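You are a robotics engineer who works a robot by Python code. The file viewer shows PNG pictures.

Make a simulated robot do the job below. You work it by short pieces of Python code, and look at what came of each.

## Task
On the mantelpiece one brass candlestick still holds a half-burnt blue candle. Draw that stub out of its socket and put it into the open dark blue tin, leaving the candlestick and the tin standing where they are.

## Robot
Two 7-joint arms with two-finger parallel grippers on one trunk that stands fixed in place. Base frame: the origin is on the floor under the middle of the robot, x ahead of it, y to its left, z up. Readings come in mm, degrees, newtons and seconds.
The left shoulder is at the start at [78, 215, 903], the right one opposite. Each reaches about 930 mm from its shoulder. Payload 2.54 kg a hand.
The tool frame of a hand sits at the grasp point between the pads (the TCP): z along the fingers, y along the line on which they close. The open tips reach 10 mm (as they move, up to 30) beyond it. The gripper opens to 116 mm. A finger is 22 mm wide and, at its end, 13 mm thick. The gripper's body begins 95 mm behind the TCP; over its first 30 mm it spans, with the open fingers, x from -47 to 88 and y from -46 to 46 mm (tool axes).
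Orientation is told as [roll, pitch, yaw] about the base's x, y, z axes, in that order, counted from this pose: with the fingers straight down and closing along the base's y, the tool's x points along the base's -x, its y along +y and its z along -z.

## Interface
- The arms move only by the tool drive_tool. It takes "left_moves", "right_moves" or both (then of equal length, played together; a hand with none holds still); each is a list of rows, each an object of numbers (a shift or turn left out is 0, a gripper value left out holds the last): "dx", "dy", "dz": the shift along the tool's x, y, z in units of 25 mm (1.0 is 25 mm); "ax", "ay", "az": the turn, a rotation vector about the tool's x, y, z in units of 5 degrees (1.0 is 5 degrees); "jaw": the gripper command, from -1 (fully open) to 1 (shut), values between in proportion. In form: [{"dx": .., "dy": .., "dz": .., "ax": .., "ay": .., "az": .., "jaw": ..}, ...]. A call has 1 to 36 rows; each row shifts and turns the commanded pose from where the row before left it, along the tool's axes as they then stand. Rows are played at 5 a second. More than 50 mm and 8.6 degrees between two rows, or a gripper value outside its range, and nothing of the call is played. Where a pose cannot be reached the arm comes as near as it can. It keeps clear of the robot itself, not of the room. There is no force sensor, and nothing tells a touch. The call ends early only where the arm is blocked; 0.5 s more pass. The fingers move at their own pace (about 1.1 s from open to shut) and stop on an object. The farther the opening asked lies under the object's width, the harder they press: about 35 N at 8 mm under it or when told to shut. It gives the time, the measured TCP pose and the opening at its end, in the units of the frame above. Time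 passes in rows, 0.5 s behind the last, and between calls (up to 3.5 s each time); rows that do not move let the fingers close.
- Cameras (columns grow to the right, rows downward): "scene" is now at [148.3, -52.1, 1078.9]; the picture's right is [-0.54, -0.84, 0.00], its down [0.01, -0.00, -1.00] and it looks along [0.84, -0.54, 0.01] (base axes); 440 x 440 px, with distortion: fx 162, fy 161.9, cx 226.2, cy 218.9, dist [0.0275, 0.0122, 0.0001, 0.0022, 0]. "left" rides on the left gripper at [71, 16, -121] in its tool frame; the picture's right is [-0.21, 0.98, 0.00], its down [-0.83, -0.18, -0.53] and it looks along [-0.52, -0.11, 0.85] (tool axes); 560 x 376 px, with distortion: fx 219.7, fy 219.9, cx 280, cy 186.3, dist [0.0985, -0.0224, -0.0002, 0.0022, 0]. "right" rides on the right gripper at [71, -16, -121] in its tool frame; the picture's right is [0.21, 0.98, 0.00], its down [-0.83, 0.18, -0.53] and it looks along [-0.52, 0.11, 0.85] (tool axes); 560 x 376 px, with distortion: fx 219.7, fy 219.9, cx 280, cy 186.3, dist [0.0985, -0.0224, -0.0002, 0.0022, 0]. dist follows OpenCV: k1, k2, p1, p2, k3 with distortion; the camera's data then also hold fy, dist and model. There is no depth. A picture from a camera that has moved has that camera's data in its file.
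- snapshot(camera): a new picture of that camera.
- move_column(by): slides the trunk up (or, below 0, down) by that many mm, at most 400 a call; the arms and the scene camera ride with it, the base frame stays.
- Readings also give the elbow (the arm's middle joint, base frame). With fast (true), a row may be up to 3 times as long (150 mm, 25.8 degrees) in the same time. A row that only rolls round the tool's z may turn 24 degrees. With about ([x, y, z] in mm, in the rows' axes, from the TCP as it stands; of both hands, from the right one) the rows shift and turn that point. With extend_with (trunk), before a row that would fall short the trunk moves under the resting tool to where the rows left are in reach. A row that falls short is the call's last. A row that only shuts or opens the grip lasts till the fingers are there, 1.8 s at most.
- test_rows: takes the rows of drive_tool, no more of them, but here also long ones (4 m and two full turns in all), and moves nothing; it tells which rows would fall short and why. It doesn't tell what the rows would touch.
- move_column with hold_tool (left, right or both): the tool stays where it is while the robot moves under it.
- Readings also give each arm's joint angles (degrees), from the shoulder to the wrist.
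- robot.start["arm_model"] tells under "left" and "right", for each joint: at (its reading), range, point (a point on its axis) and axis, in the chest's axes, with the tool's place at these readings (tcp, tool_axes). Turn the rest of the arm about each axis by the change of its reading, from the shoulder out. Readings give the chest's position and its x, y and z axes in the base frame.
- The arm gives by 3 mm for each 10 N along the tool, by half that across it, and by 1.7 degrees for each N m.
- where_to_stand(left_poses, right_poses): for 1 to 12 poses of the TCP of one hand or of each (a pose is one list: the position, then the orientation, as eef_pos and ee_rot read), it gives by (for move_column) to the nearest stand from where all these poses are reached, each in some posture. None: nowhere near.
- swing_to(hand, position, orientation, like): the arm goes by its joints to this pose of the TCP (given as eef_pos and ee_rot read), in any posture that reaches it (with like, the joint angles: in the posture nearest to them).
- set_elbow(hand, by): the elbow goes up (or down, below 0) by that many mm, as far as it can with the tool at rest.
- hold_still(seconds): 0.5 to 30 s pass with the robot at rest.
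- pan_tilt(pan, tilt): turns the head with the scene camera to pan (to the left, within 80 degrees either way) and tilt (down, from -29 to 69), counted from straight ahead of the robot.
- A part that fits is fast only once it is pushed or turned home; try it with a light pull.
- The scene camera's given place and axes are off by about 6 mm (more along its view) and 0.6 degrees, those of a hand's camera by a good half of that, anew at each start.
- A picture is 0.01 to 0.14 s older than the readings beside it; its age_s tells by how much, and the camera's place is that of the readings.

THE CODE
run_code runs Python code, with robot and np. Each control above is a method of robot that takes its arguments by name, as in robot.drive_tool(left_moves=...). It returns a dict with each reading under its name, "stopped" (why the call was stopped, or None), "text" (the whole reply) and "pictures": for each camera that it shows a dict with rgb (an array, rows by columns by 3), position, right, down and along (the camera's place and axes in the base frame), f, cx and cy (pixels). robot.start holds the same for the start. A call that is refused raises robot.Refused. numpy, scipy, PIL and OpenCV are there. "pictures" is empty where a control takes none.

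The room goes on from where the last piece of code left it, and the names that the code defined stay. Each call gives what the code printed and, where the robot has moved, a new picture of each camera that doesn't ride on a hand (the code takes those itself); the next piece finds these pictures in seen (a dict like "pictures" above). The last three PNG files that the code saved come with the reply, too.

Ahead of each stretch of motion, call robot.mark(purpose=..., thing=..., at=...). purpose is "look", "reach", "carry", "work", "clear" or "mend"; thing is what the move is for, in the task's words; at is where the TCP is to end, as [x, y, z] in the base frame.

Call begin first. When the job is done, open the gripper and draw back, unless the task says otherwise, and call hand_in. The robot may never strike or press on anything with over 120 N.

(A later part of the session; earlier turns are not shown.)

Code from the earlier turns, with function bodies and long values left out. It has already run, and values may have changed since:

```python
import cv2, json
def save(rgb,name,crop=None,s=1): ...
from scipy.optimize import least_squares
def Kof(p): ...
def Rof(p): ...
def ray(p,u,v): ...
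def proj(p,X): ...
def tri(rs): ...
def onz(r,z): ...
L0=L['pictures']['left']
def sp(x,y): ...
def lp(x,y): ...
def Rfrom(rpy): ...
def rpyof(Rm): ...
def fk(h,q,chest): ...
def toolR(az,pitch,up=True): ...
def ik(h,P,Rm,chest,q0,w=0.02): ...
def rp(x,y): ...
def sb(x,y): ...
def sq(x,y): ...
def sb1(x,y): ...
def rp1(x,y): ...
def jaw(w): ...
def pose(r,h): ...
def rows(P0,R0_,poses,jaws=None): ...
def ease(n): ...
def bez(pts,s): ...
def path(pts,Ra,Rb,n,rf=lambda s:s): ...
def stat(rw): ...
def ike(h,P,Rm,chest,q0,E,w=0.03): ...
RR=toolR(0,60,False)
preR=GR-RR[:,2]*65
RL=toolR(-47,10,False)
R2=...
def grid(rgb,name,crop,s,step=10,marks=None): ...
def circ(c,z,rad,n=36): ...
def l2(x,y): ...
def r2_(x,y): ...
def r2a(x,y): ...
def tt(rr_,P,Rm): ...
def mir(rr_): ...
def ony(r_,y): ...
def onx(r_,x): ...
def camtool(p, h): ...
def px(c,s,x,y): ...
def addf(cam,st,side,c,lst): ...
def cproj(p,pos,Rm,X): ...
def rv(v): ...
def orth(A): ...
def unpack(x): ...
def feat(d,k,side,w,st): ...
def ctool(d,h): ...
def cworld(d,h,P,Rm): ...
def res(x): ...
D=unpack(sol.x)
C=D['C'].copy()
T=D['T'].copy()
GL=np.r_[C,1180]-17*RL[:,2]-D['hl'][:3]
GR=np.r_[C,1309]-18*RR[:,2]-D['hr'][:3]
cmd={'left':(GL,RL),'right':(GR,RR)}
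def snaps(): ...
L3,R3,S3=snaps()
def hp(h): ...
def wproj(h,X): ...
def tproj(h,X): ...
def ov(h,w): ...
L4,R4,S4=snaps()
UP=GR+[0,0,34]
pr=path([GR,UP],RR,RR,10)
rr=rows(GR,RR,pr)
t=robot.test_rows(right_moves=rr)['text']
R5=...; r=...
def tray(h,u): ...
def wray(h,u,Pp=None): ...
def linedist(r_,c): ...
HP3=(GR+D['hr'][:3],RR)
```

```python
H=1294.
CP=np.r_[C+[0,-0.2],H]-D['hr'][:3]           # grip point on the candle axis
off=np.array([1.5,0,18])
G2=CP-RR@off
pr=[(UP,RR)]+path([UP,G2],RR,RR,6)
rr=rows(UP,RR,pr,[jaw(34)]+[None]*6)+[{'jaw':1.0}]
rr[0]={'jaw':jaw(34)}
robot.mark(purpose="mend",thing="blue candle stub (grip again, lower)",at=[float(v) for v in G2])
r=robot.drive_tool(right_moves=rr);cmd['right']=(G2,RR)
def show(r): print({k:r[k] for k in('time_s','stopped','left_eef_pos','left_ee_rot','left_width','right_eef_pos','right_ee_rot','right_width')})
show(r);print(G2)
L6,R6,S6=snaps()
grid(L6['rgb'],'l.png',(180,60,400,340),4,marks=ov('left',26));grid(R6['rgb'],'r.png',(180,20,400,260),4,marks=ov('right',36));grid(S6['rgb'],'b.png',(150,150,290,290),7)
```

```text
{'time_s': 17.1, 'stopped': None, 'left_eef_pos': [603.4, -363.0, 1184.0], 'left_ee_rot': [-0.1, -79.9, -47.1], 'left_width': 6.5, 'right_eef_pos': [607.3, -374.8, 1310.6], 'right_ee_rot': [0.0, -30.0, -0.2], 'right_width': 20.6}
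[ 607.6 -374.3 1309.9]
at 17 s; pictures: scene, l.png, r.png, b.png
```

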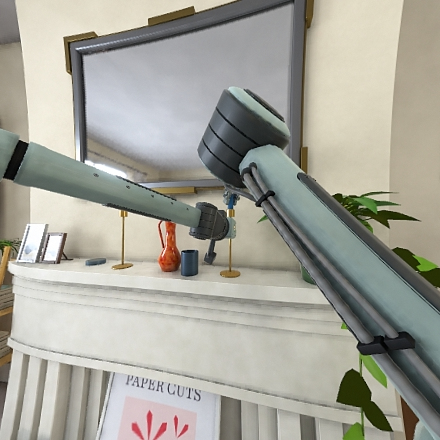

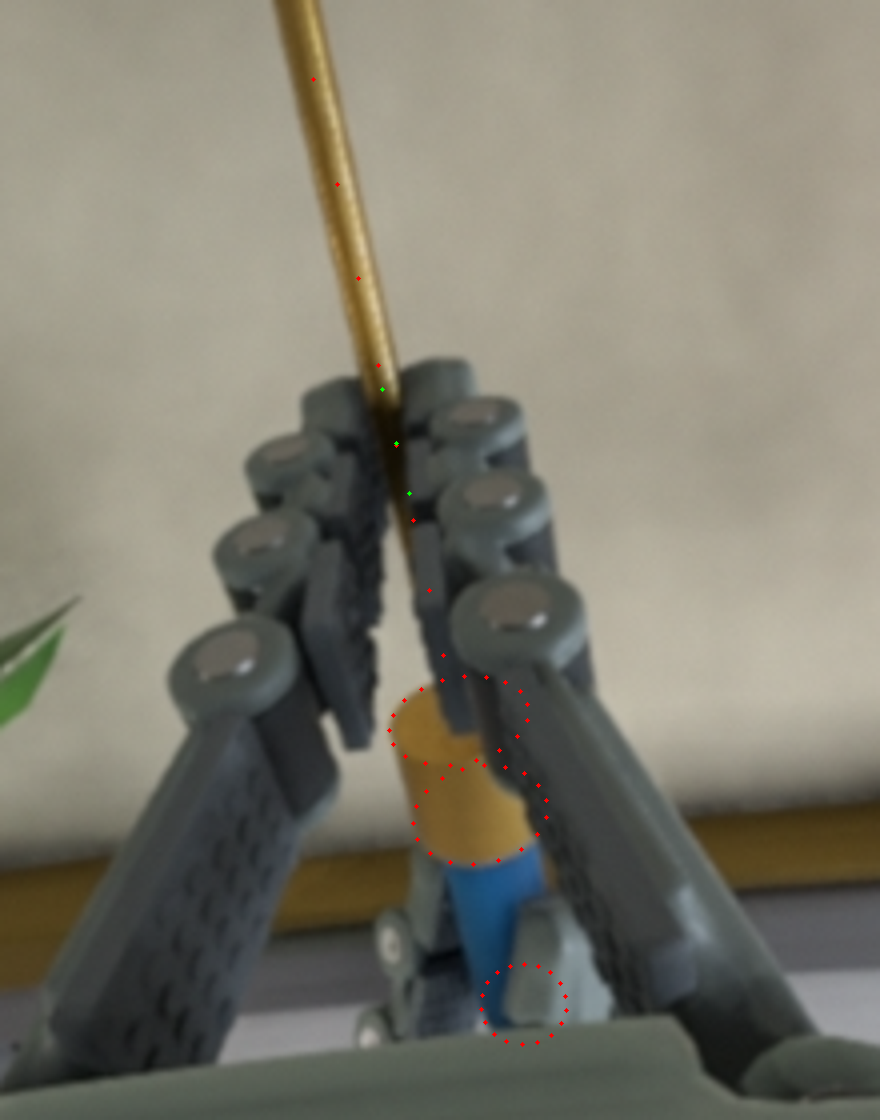

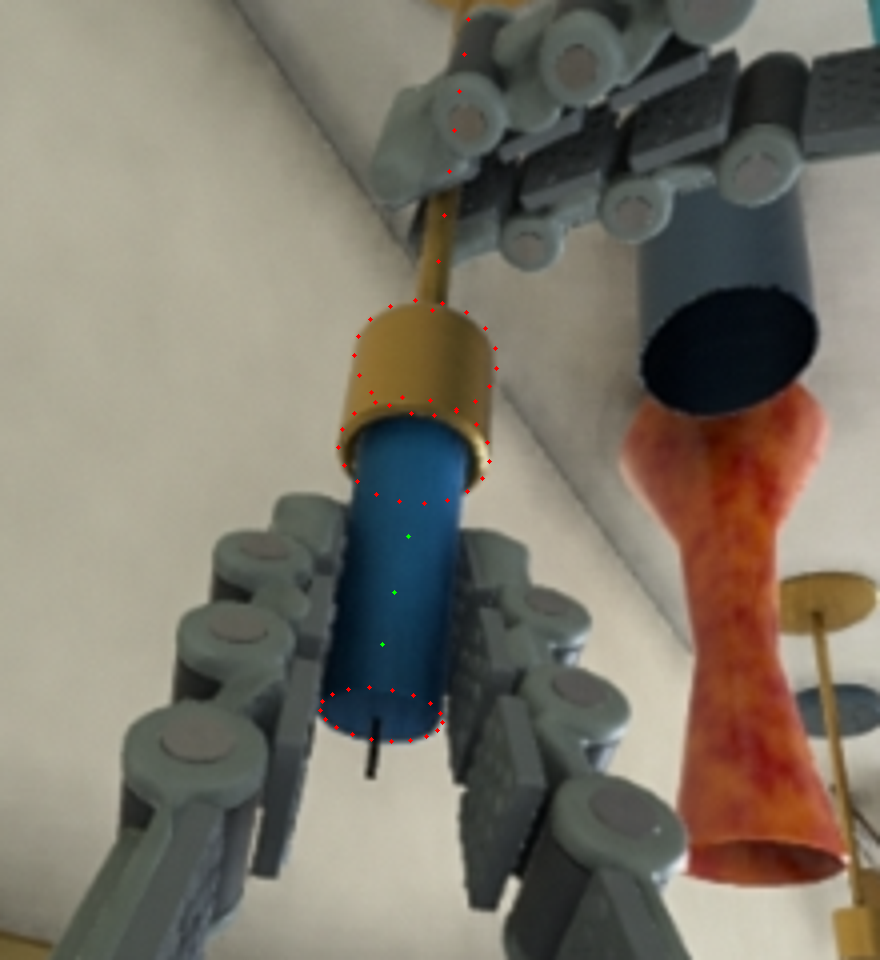

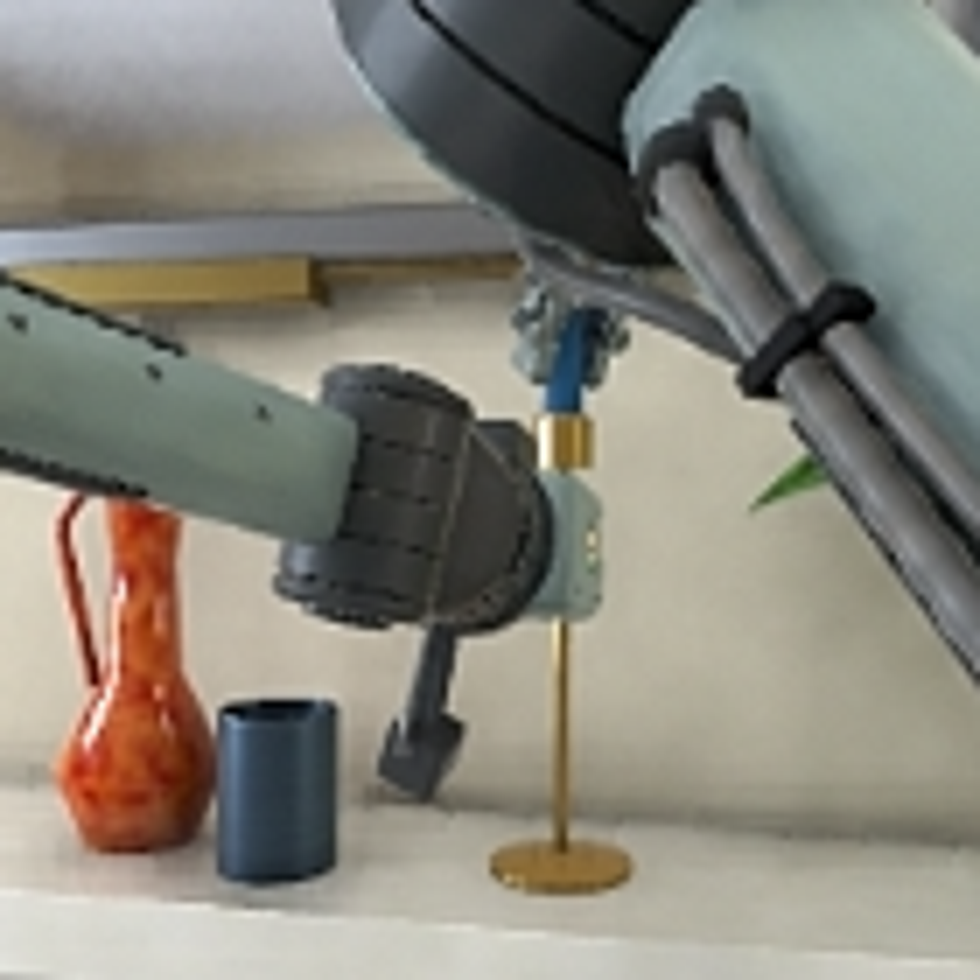

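```python
def twistpose(az,dz):
    Rm=toolR(az,60,False);return CP+[0,0,dz]-Rm@off,Rm
n=12
pr=[twistpose(12*np.sin(2*np.pi*(i+1)/n),6*min(1,(i+1)/8)) for i in range(n)]
rr=rows(*cmd['right'],pr)
t=robot.test_rows(right_moves=rr)['text'];print(t,stat(rr))
if t.strip()=='every row is in reach':
    robot.mark(purpose="work",thing="twist the blue candle stub loose in its socket",at=[float(v) for v in pr[-1][0]])
    r=robot.drive_tool(right_moves=rr);cmd['right']=pr[-1];show(r);print(pr[-1][0])
    L7,R7,S7=snaps()
    grid(L7['rgb'],'l.png',(180,60,400,340),4,marks=ov('left',26));grid(R7['rgb'],'r.png',(180,20,400,260),4,marks=ov('right',36));grid(S7['rgb'],'b.png',(150,150,290,290),7)
```

```text
every row is in reach (np.float64(1.1010249559323715), np.float64(6.0000000000000036))
{'time_s': 20.0, 'stopped': None, 'left_eef_pos': [603.3, -363.0, 1184.0], 'left_ee_rot': [0.0, -79.9, -47.0], 'left_width': 6.5, 'right_eef_pos': [605.9, -373.9, 1316.5], 'right_ee_rot': [-0.2, -29.9, 0.2], 'right_width': 20.6}
[ 607.6 -374.3 1315.9]
at 20 s; pictures: scene, l.png, r.png, b.png
```

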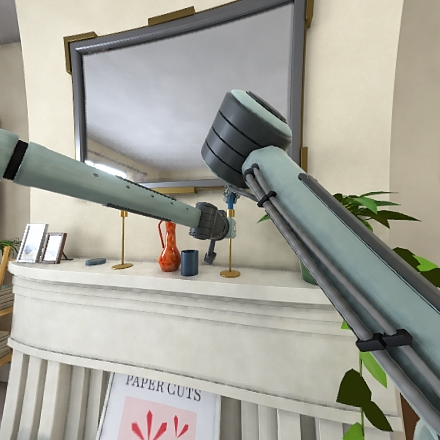

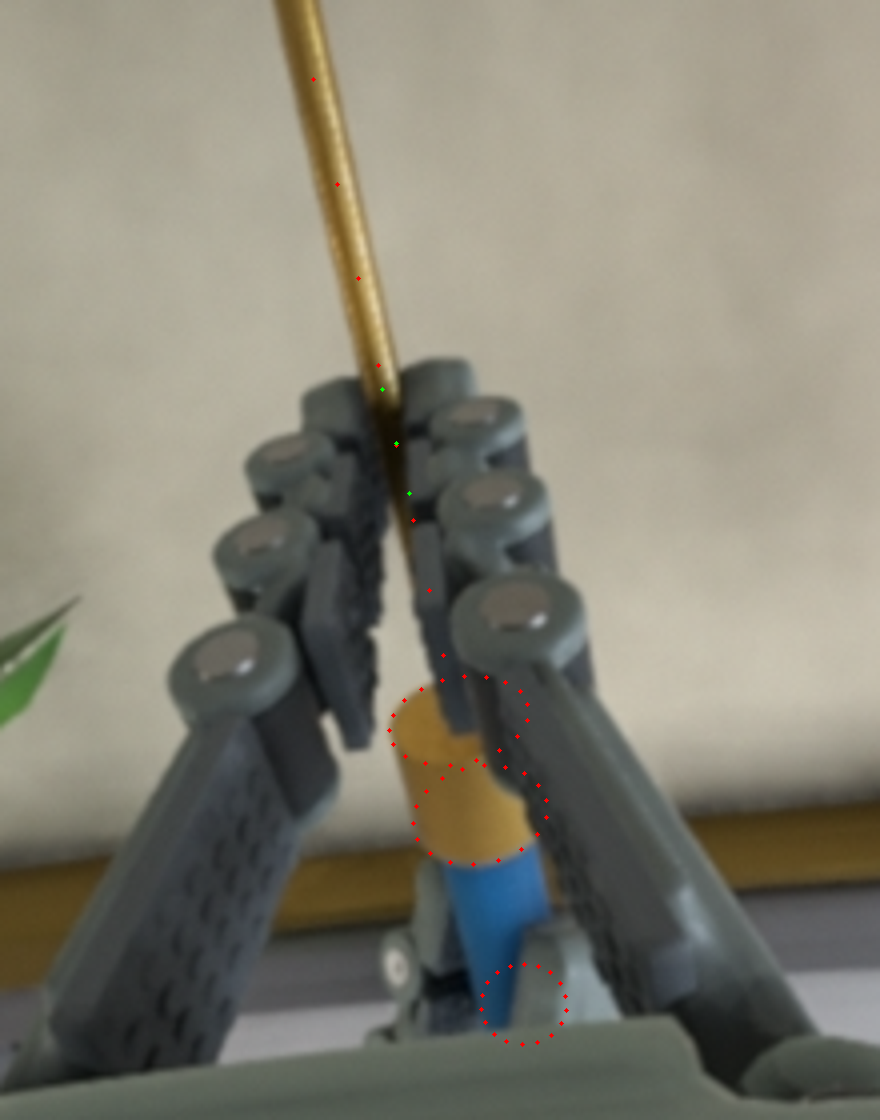

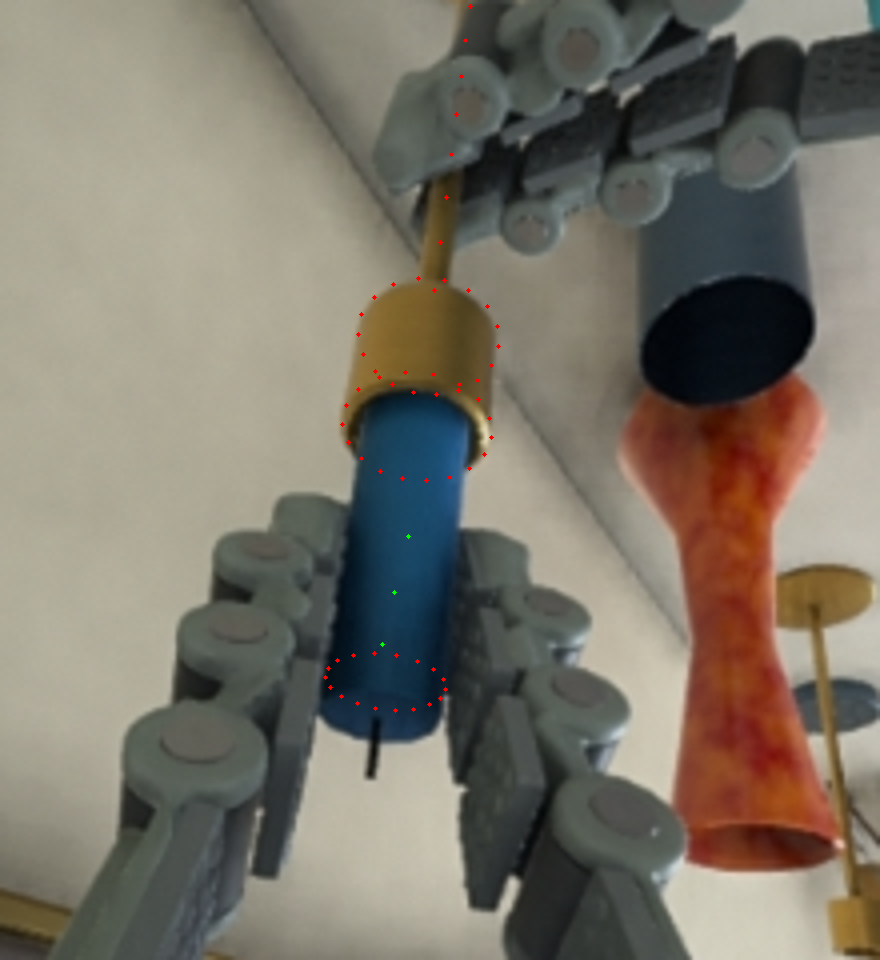

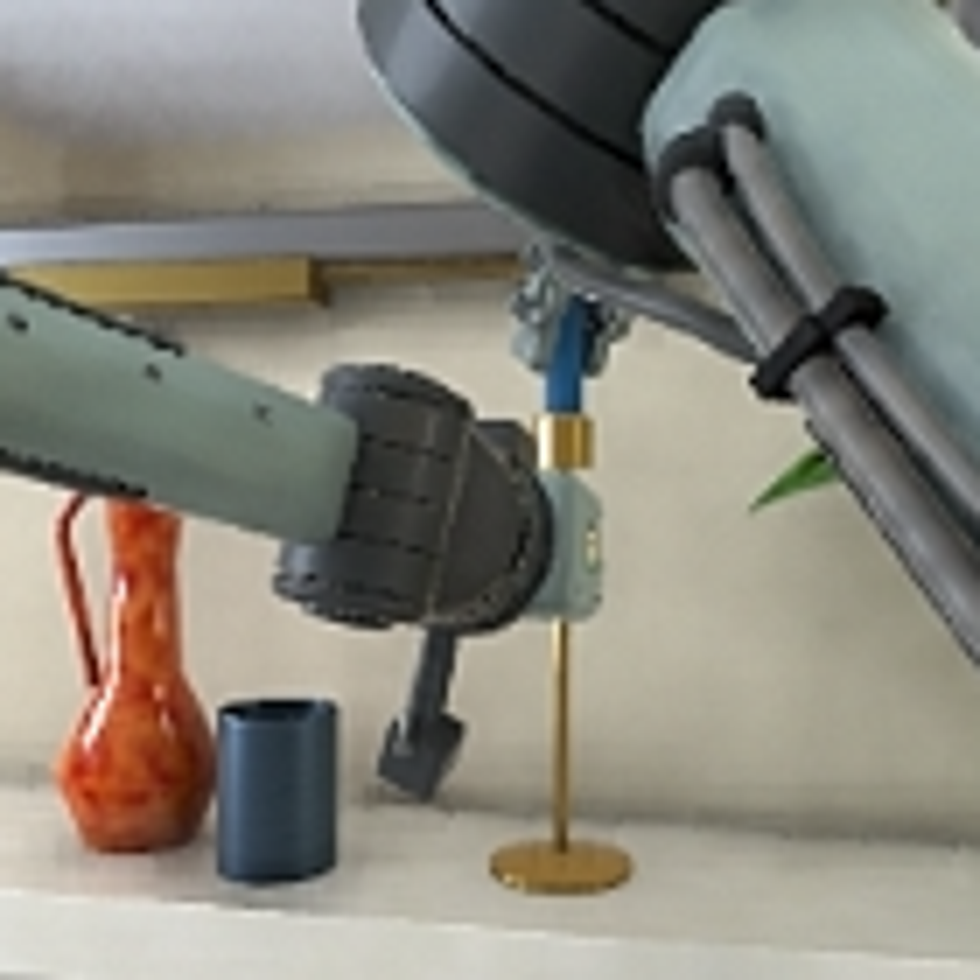

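```python
P0=cmd['right'][0];UP=G2+[0,0,38]
pr=path([P0,UP],RR,RR,7);rr=rows(*cmd['right'],pr)
robot.mark(purpose="work",thing="draw the blue candle stub out of its socket",at=[float(v) for v in UP])
r=robot.drive_tool(right_moves=rr);cmd['right']=pr[-1];print(r['text'])
L8,R8,S8=snaps()
grid(L8['rgb'],'l.png',(180,60,400,340),4,marks=ov('left',26));grid(R8['rgb'],'r.png',(180,20,400,260),4,marks=ov('right',36));grid(S8['rgb'],'b.png',(150,150,290,290),7)
```

```text
time_s: 21.6
left_eef_pos: [603.3, -363.0, 1184.1]
left_ee_rot: [0.1, -79.9, -47.2]
left_width: 6.5
left_joint angles: [136.4, -13.5, -115.1, 73.3, -129.8, 21.8, -80.3]
left_elbow: [317.6, 115.6, 1284.9]
right_eef_pos: [607.2, -375.7, 1347.8]
right_ee_rot: [0.1, -30.2, -0.1]
right_width: 20.6
right_joint angles: [142.4, -3.5, 95.3, 35.5, 73.8, 105.8, 146.9]
right_elbow: [294.4, -211.3, 1326.0]
right joints allow a turn about the tool's z of: [20.0, -320.0]
trunk travel left (down, up): [-285.0, 4.0]
chest position: [47.8, -2.4, 1049.0]
chest axes: [[1.0, 0.0, 0.0], [0.0, 1.0, 0.0001], [0.0, -0.0001, 1.0]]
head pan, tilt: [-33.0, -0.4]
at 22 s; pictures: scene, l.png, r.png, b.png
```

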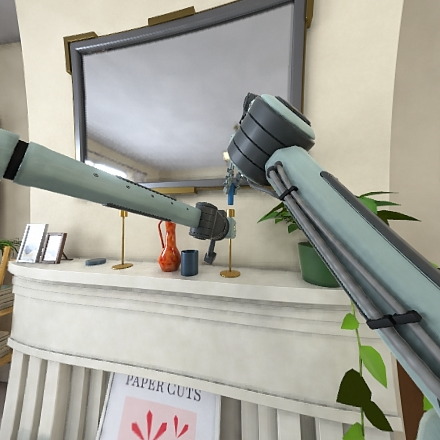

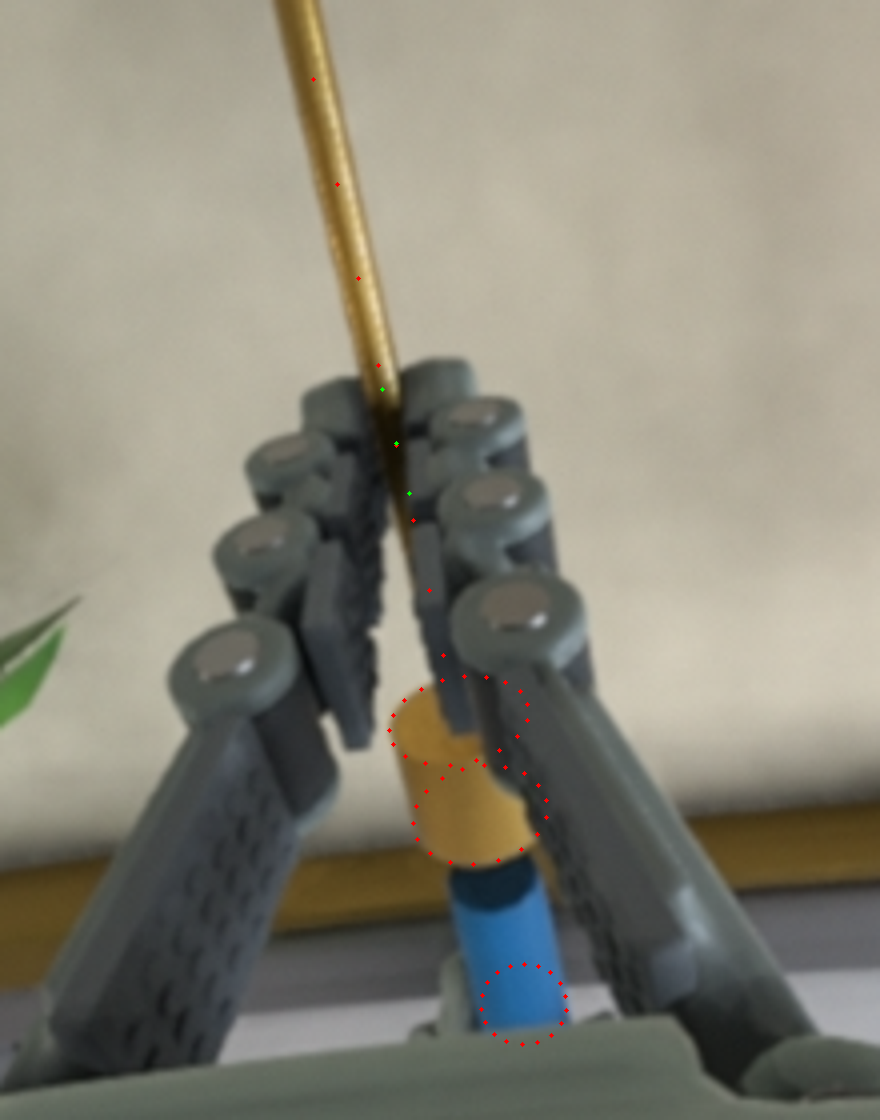

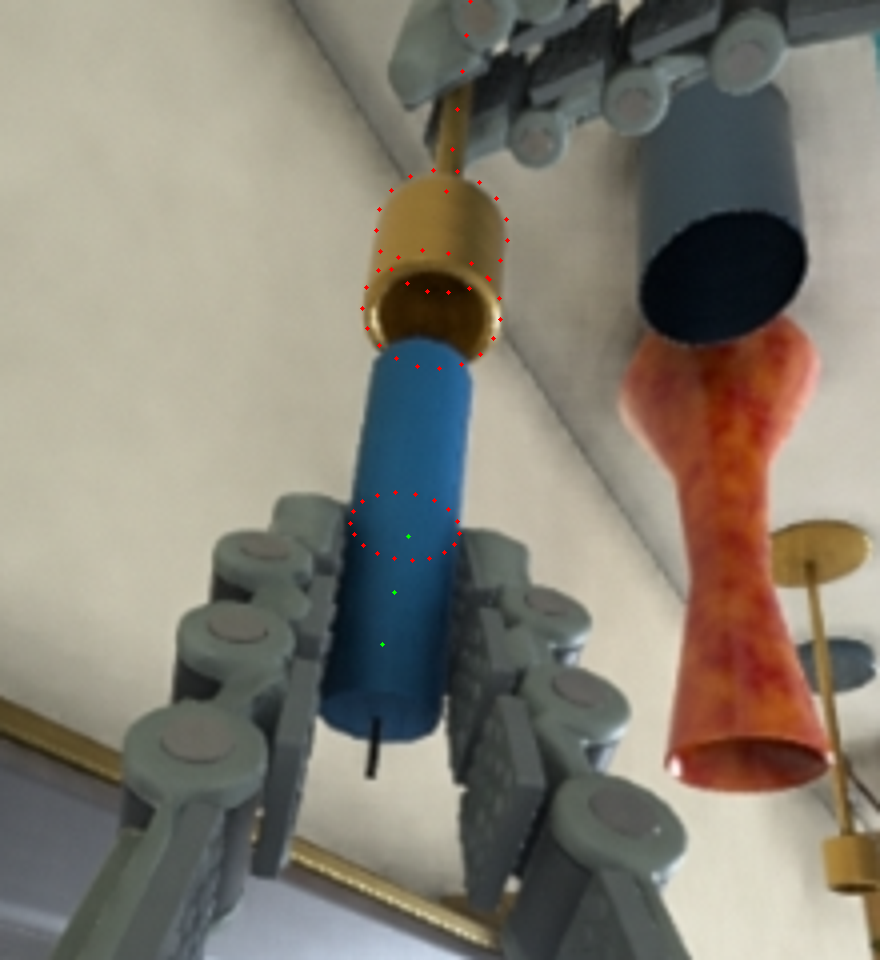

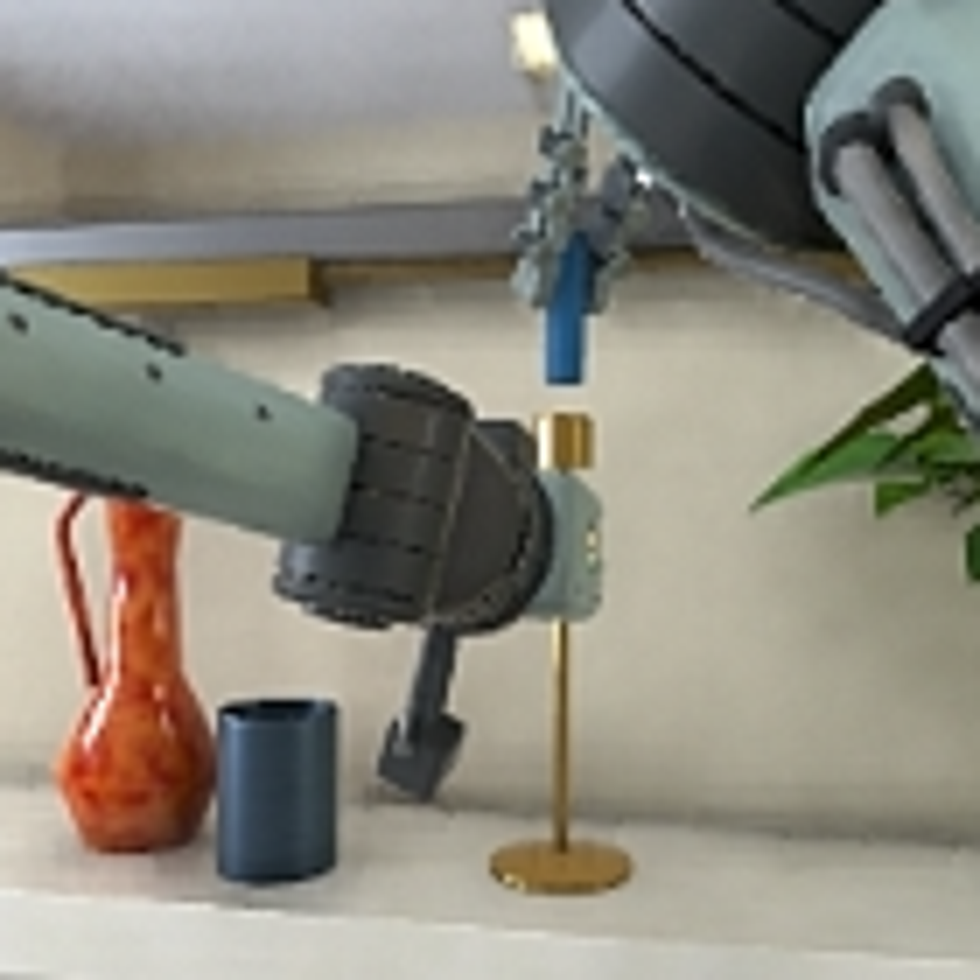

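```python
def wr(h,u,Pp=None): return wray(h,u,Pp)
print('bottom centre (left cam)',linedist(wr('left',px((180,60),4,493,877)),C))
o,d=wr('right',px((180,20),4,424,338));print('bottom near edge',onx((o,d),C[0]-10))
def rimpts(img,seed):
    g=img['rgb'].astype(float);v=g[...,2]*0.5+g[...,1]*0.5
    from scipy.ndimage import map_coordinates as mc
    pts=[]
    for a in np.linspace(0,2*np.pi,48,endpoint=False):
        t=np.arange(0,40,.1);xs=seed[0]+t*np.cos(a);ys=seed[1]+t*np.sin(a);p=mc(v,[ys,xs],order=1)
        k=np.argmax(p>45)
        if k==0: continue
        outer=p[min(k+20,len(p)-1)];inner=np.median(p[max(0,k-50):max(1,k-15)]);m=(outer+inner)/2
        k=np.argmax(p>m);pts.append((xs[k],ys[k]))
    return np.array(pts)
views=[(R2,(preR+D['hr'][:3],RR),px((250,0),7,701,682)),(R3,(GR+D['hr'][:3],RR),px((180,20),4,724,325)),(R6,(G2+D['hr'][:3],RR),px((180,20),4,730,350)),(R8,hp('right'),px((180,20),4,724,277))]
for img,Pp,seed in views:
    pts=rimpts(img,seed);W=np.array([onz(wr('right',u,Pp),T[2])[:2] for u in pts])
    s=least_squares(lambda p:np.linalg.norm(W-p[:2],axis=1)-p[2],[695,-257,29],loss='soft_l1',f_scale=.5);print(s.x,np.std(s.fun).round(2))
m=[(u,(255,0,0)) for u in wproj('right',np.vstack([circ(T,T[2],30.5,30),circ(T,1039,30.5,30)]))]
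grid(R8['rgb'],'r.png',(310,20,410,130),9,marks=m)
# vase
print('vase mouth',tri([wr('right',px((180,20),4,748,763)),(sq(187,245)[0]+D['scene'][:3],rv(D['scene'][3:])@sq(187,245)[1])]))
```

```text
bottom centre (left cam) (np.float64(-0.22769400109277002), np.float64(1282.1810416213607))
bottom near edge [ 605.  -376.3 1282.7]
[ 697.  -256.4   28.7] 9.83
[ 696.7 -257.5   29.1] 7.85
[ 696.1 -257.1   29. ] 10.65
[ 696.2 -257.3   28.7] 8.49
vase mouth (array([ 776.1, -212.4, 1275.6]), [np.float64(0.1471200990303384), np.float64(0.14712009902989126)])
at 22 s; pictures: r.png
```

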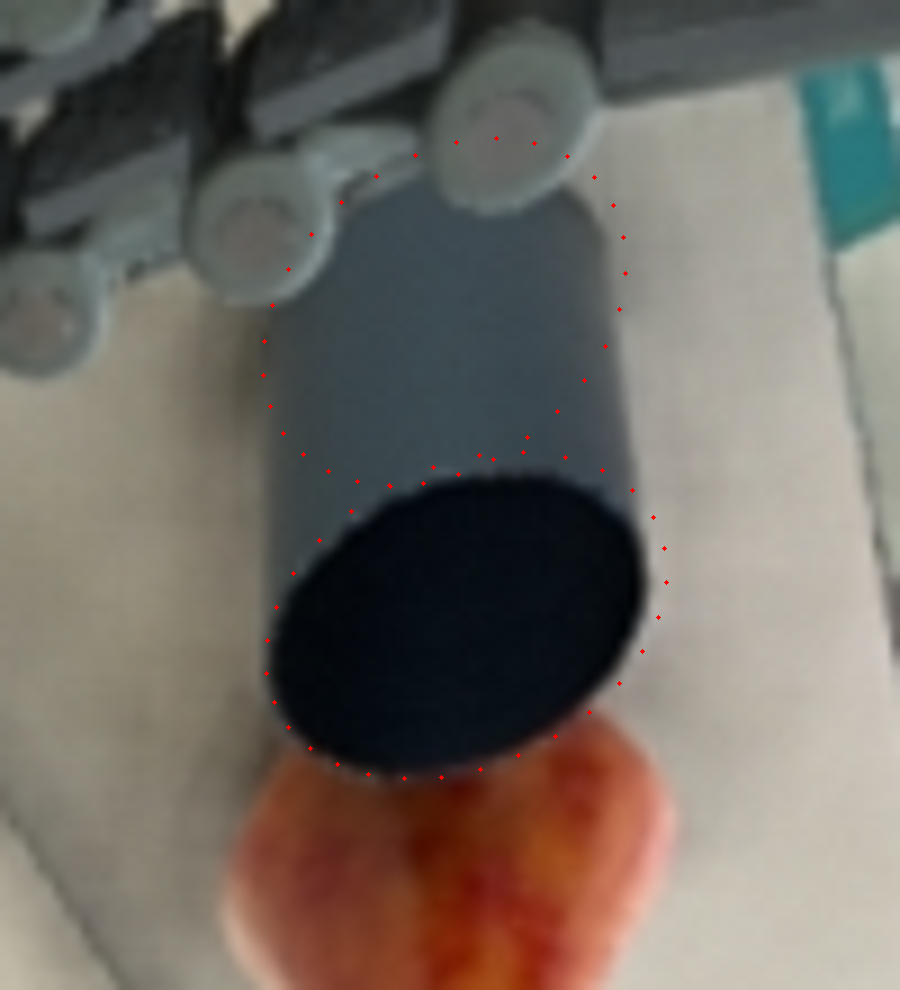

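```python
TC=np.array([696.2,-257.2]);ZR=1118.
RT=toolR(0,70,False)
FIN=np.array([TC[0]-7.6,TC[1],ZR-11+29.9])-D['hr'][:3]
HOV=FIN+[6,0,66]
LB=np.array([490,-60,1185.])
nl=12
pl=path([GL,GL-RL[:,2]*150,LB],RL,RL,nl)
rl=[{'jaw':jaw(44)}]+rows(GL,RL,pl,[jaw(44)]*4+[jaw(44+(116-44)*(i+1)/8) for i in range(8)])
pc=path([UP,[680,-270,1352],HOV],RR,RT,12);pd=path([HOV,FIN+[4,0,35],FIN],RT,RT,6)
rr=rows(UP,RR,pc+pd)
print(stat(rl[1:]),stat(rr))
t=robot.test_rows(left_moves=rl+[{'dx':0}]*len(rr),right_moves=[{'dx':0}]*len(rl)+rr)['text'];print(t)
if t.strip()=='every row is in reach':
    robot.mark(purpose="clear",thing="brass candlestick",at=[float(v) for v in LB])
    r=robot.drive_tool(left_moves=rl);cmd['left']=(LB,RL);print(r['text'])
    L9,R9,S9=snaps()
    save(L9['rgb'],'l.png',None,2);grid(R9['rgb'],'r.png',(180,0,400,260),4,marks=ov('right',36));grid(S9['rgb'],'b.png',(150,150,290,290),7)
```

```text
(np.float64(42.64672104727239), np.float64(5.7895151531876855e-15)) (np.float64(27.662678981743777), np.float64(1.2940952255126057))
every row is in reach
time_s: 25.2
left_eef_pos: [491.6, -58.8, 1185.0]
left_ee_rot: [-1.4, -80.2, -45.5]
left_width: 116.0
left_joint angles: [149.2, 40.3, -115.9, 130.0, -138.3, 26.9, -82.2]
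left_elbow: [227.0, 428.1, 1281.5]
right_eef_pos: [607.4, -375.3, 1348.8]
right_ee_rot: [0.1, -30.2, -0.1]
right_width: 20.6
right_joint angles: [142.4, -3.4, 95.3, 35.2, 73.8, 105.8, 147.1]
right_elbow: [293.2, -214.6, 1325.2]
left joints allow a turn about the tool's z of: [120.0, -350.0]
trunk travel left (down, up): [-285.0, 4.0]
chest position: [47.8, -2.3, 1049.1]
chest axes: [[1.0, 0.0, -0.0001], [0.0, 1.0, -0.0001], [0.0001, 0.0001, 1.0]]
head pan, tilt: [-33.0, -0.4]
at 25 s; pictures: scene, l.png, r.png, b.png
```

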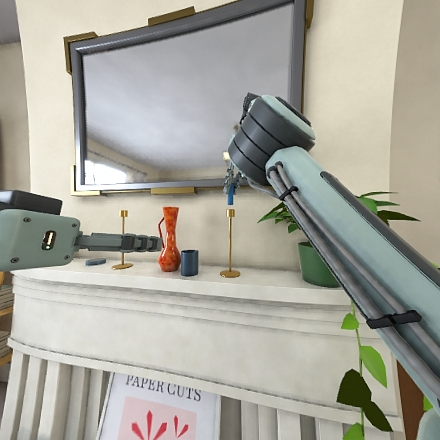

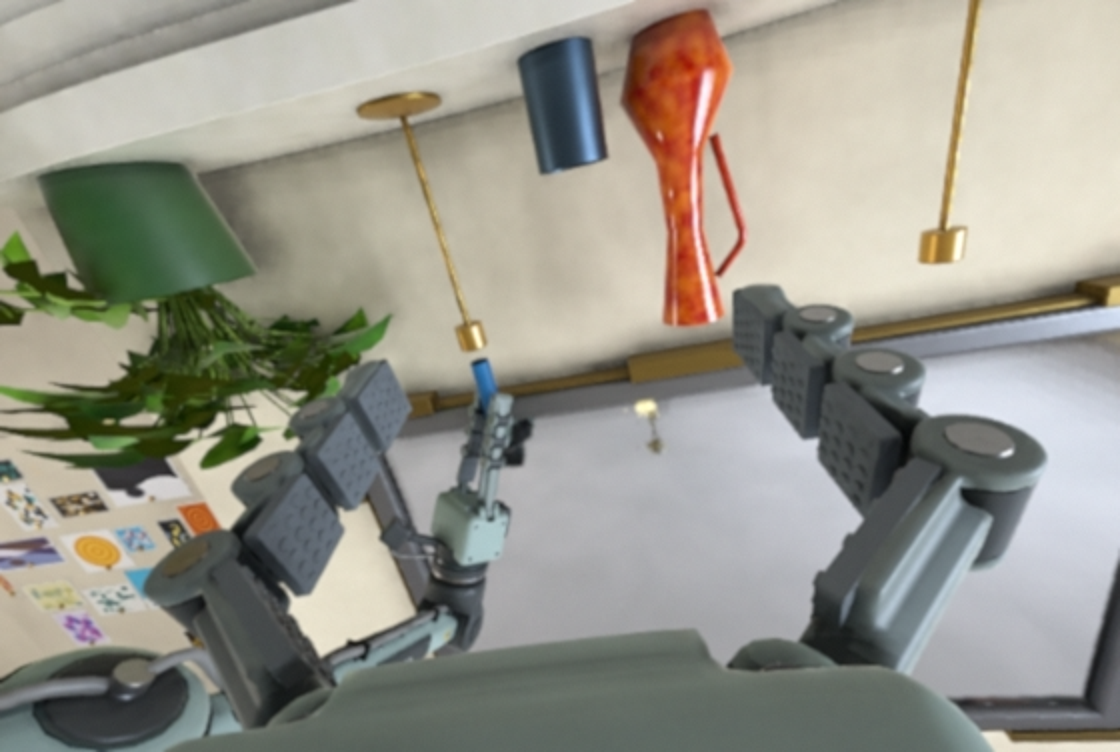

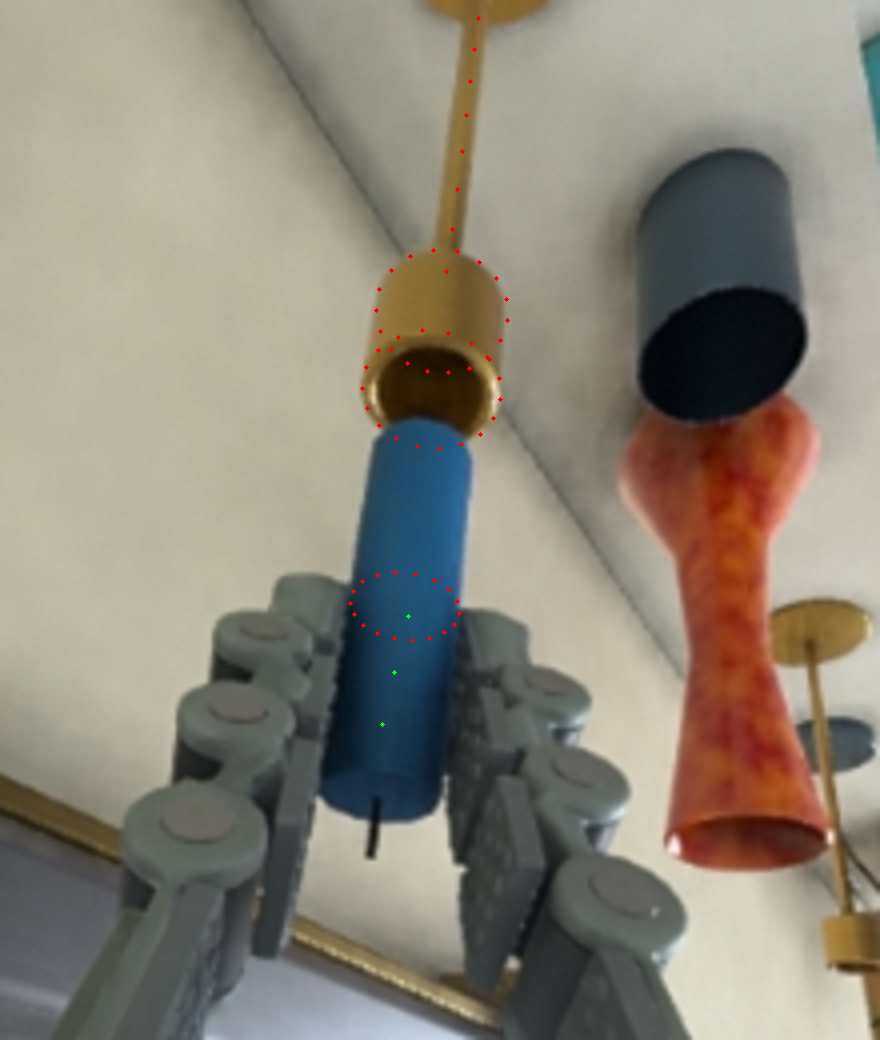

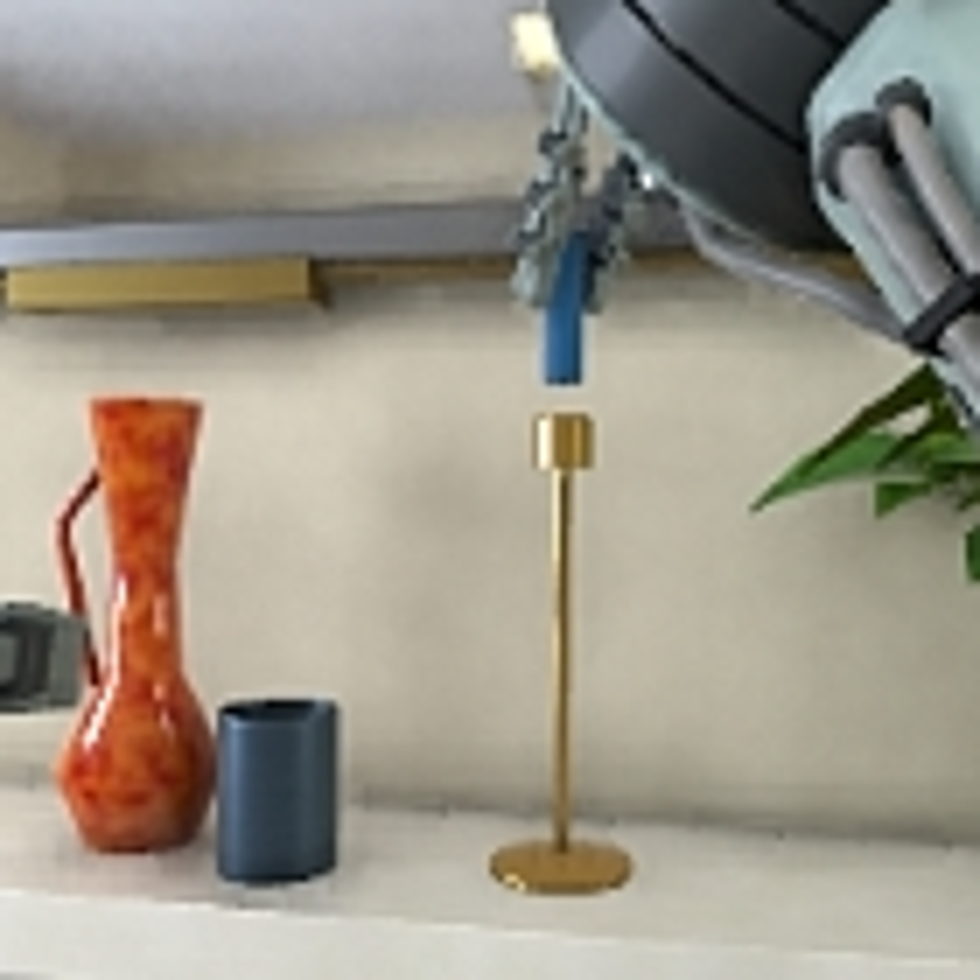

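```python
robot.mark(purpose="carry",thing="blue candle stub to the dark blue tin",at=[float(v) for v in FIN])
r=robot.drive_tool(right_moves=rows(UP,RR,pc));cmd['right']=pc[-1];print(r['text']);print(HOV)
L10,R10,S10=snaps()
m=[(u,(255,0,0)) for u in wproj('right',circ(TC,ZR,28.8,30))]
grid(R10['rgb'],'r.png',(200,40,380,240),5,marks=m);grid(L10['rgb'],'l.png',(200,0,400,200),5);grid(S10['rgb'],'b.png',(140,170,260,290),8)
```

```text
time_s: 28.1
left_eef_pos: [491.5, -58.8, 1185.2]
left_ee_rot: [-1.4, -80.1, -45.6]
left_width: 116.0
left_joint angles: [149.2, 40.3, -115.9, 130.1, -138.2, 27.1, -82.2]
left_elbow: [227.7, 429.7, 1283.0]
right_eef_pos: [694.6, -258.4, 1202.9]
right_ee_rot: [0.1, -20.2, 0.3]
right_width: 20.6
right_joint angles: [128.6, -17.7, 100.0, 44.2, 74.9, 99.7, 153.6]
right_elbow: [344.7, -127.8, 1258.1]
right joints allow a turn about the tool's z of: [10.0, -330.0]
trunk travel left (down, up): [-285.0, 4.0]
chest position: [47.8, -0.2, 1049.6]
chest axes: [[1.0, 0.0, -0.0001], [0.0, 1.0, 0.0], [0.0001, 0.0, 1.0]]
head pan, tilt: [-33.0, -0.4]
[ 695.  -257.  1202.5]
at 28 s; pictures: scene, r.png, l.png, b.png
```

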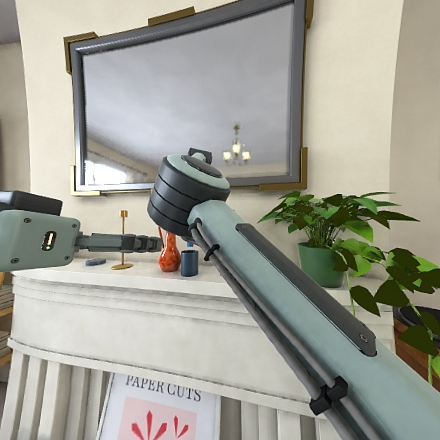

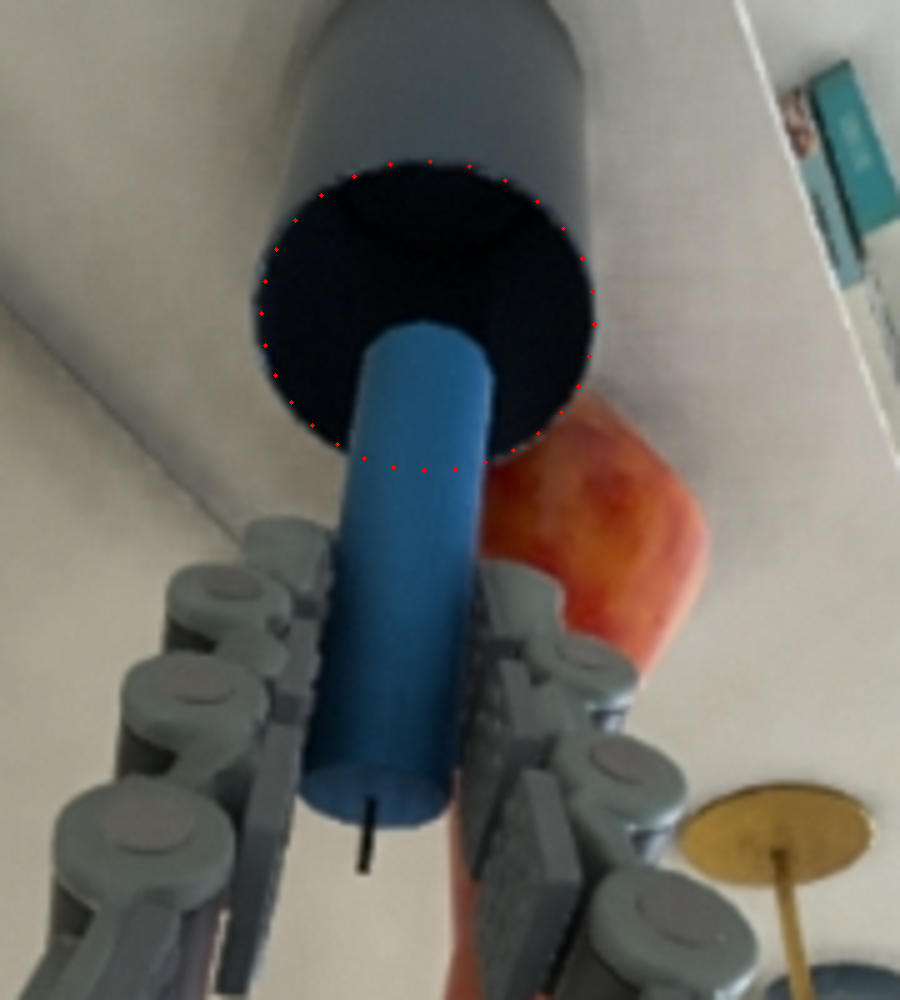

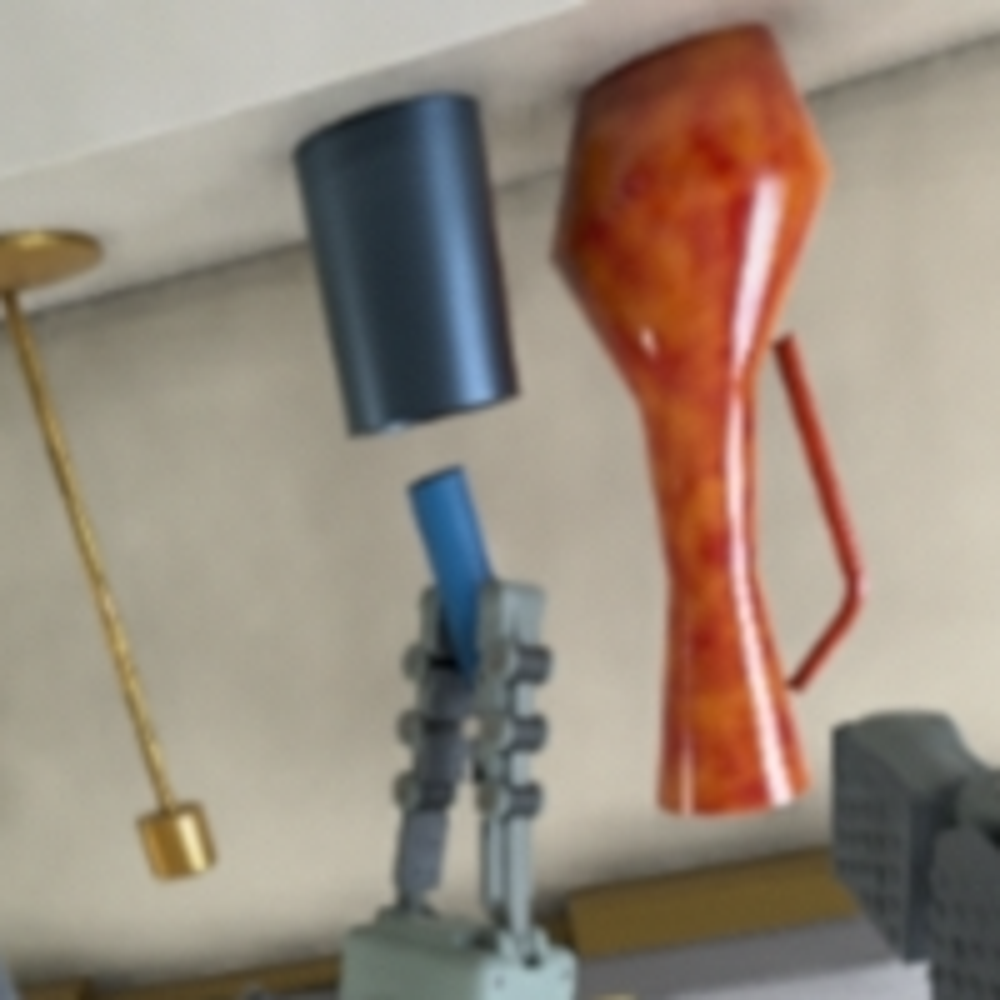

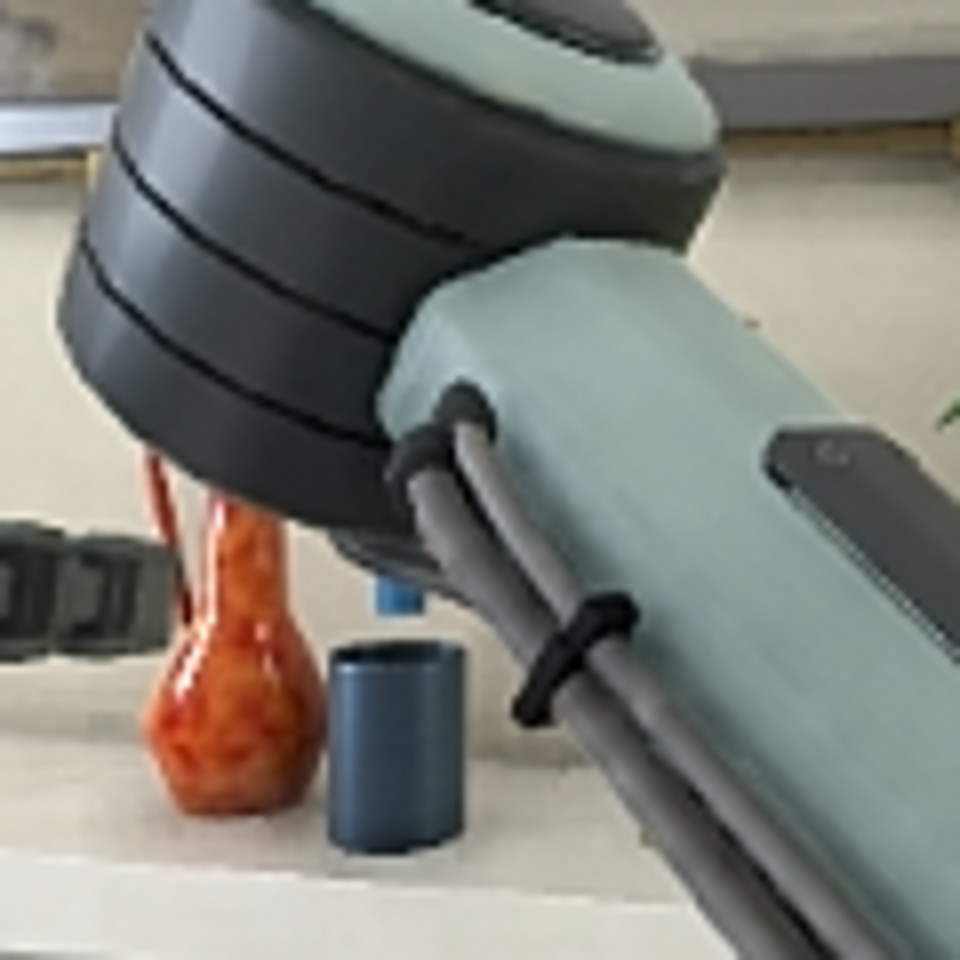

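```python
pts=rimpts(R10,px((200,40),5,425,270))
W=np.array([onz(wr('right',u),ZR)[:2] for u in pts]);W=W[np.abs(np.linalg.norm(W-TC,axis=1)-28.8)<2]
s=least_squares(lambda p:np.linalg.norm(W-p[:2],axis=1)-p[2],[695,-257,29],loss='soft_l1',f_scale=.3);print(len(W),s.x,np.std(s.fun).round(2))
dxy=np.clip(s.x[:2]-TC,-1,1)
FIN2=FIN+np.r_[dxy,0]
pd=path([HOV,FIN2+[3,0,35],FIN2],RT,RT,8)
robot.mark(purpose="carry",thing="blue candle stub into the dark blue tin",at=[float(v) for v in FIN2])
r=robot.drive_tool(right_moves=rows(HOV,RT,pd));cmd['right']=pd[-1];show(r);print(FIN2)
L11,R11,S11=snaps()
m=[(u,(255,0,0)) for u in wproj('right',circ(s.x[:2],ZR,28.8,30))]
grid(R11['rgb'],'r.png',(200,40,380,240),5,marks=m);grid(L11['rgb'],'l.png',(200,0,400,200),5);grid(S11['rgb'],'b.png',(140,170,260,290),8)
```

```text
38 [ 696.8 -257.6   29.3] 0.26
{'time_s': 30.0, 'stopped': None, 'left_eef_pos': [491.4, -59.0, 1185.4], 'left_ee_rot': [-1.4, -80.1, -45.6], 'left_width': 116.0, 'right_eef_pos': [689.2, -258.7, 1137.8], 'right_ee_rot': [-0.3, -20.1, -0.2], 'right_width': 20.6}
[ 689.5 -257.4 1136.5]
at 30 s; pictures: scene, r.png, l.png, b.png
```

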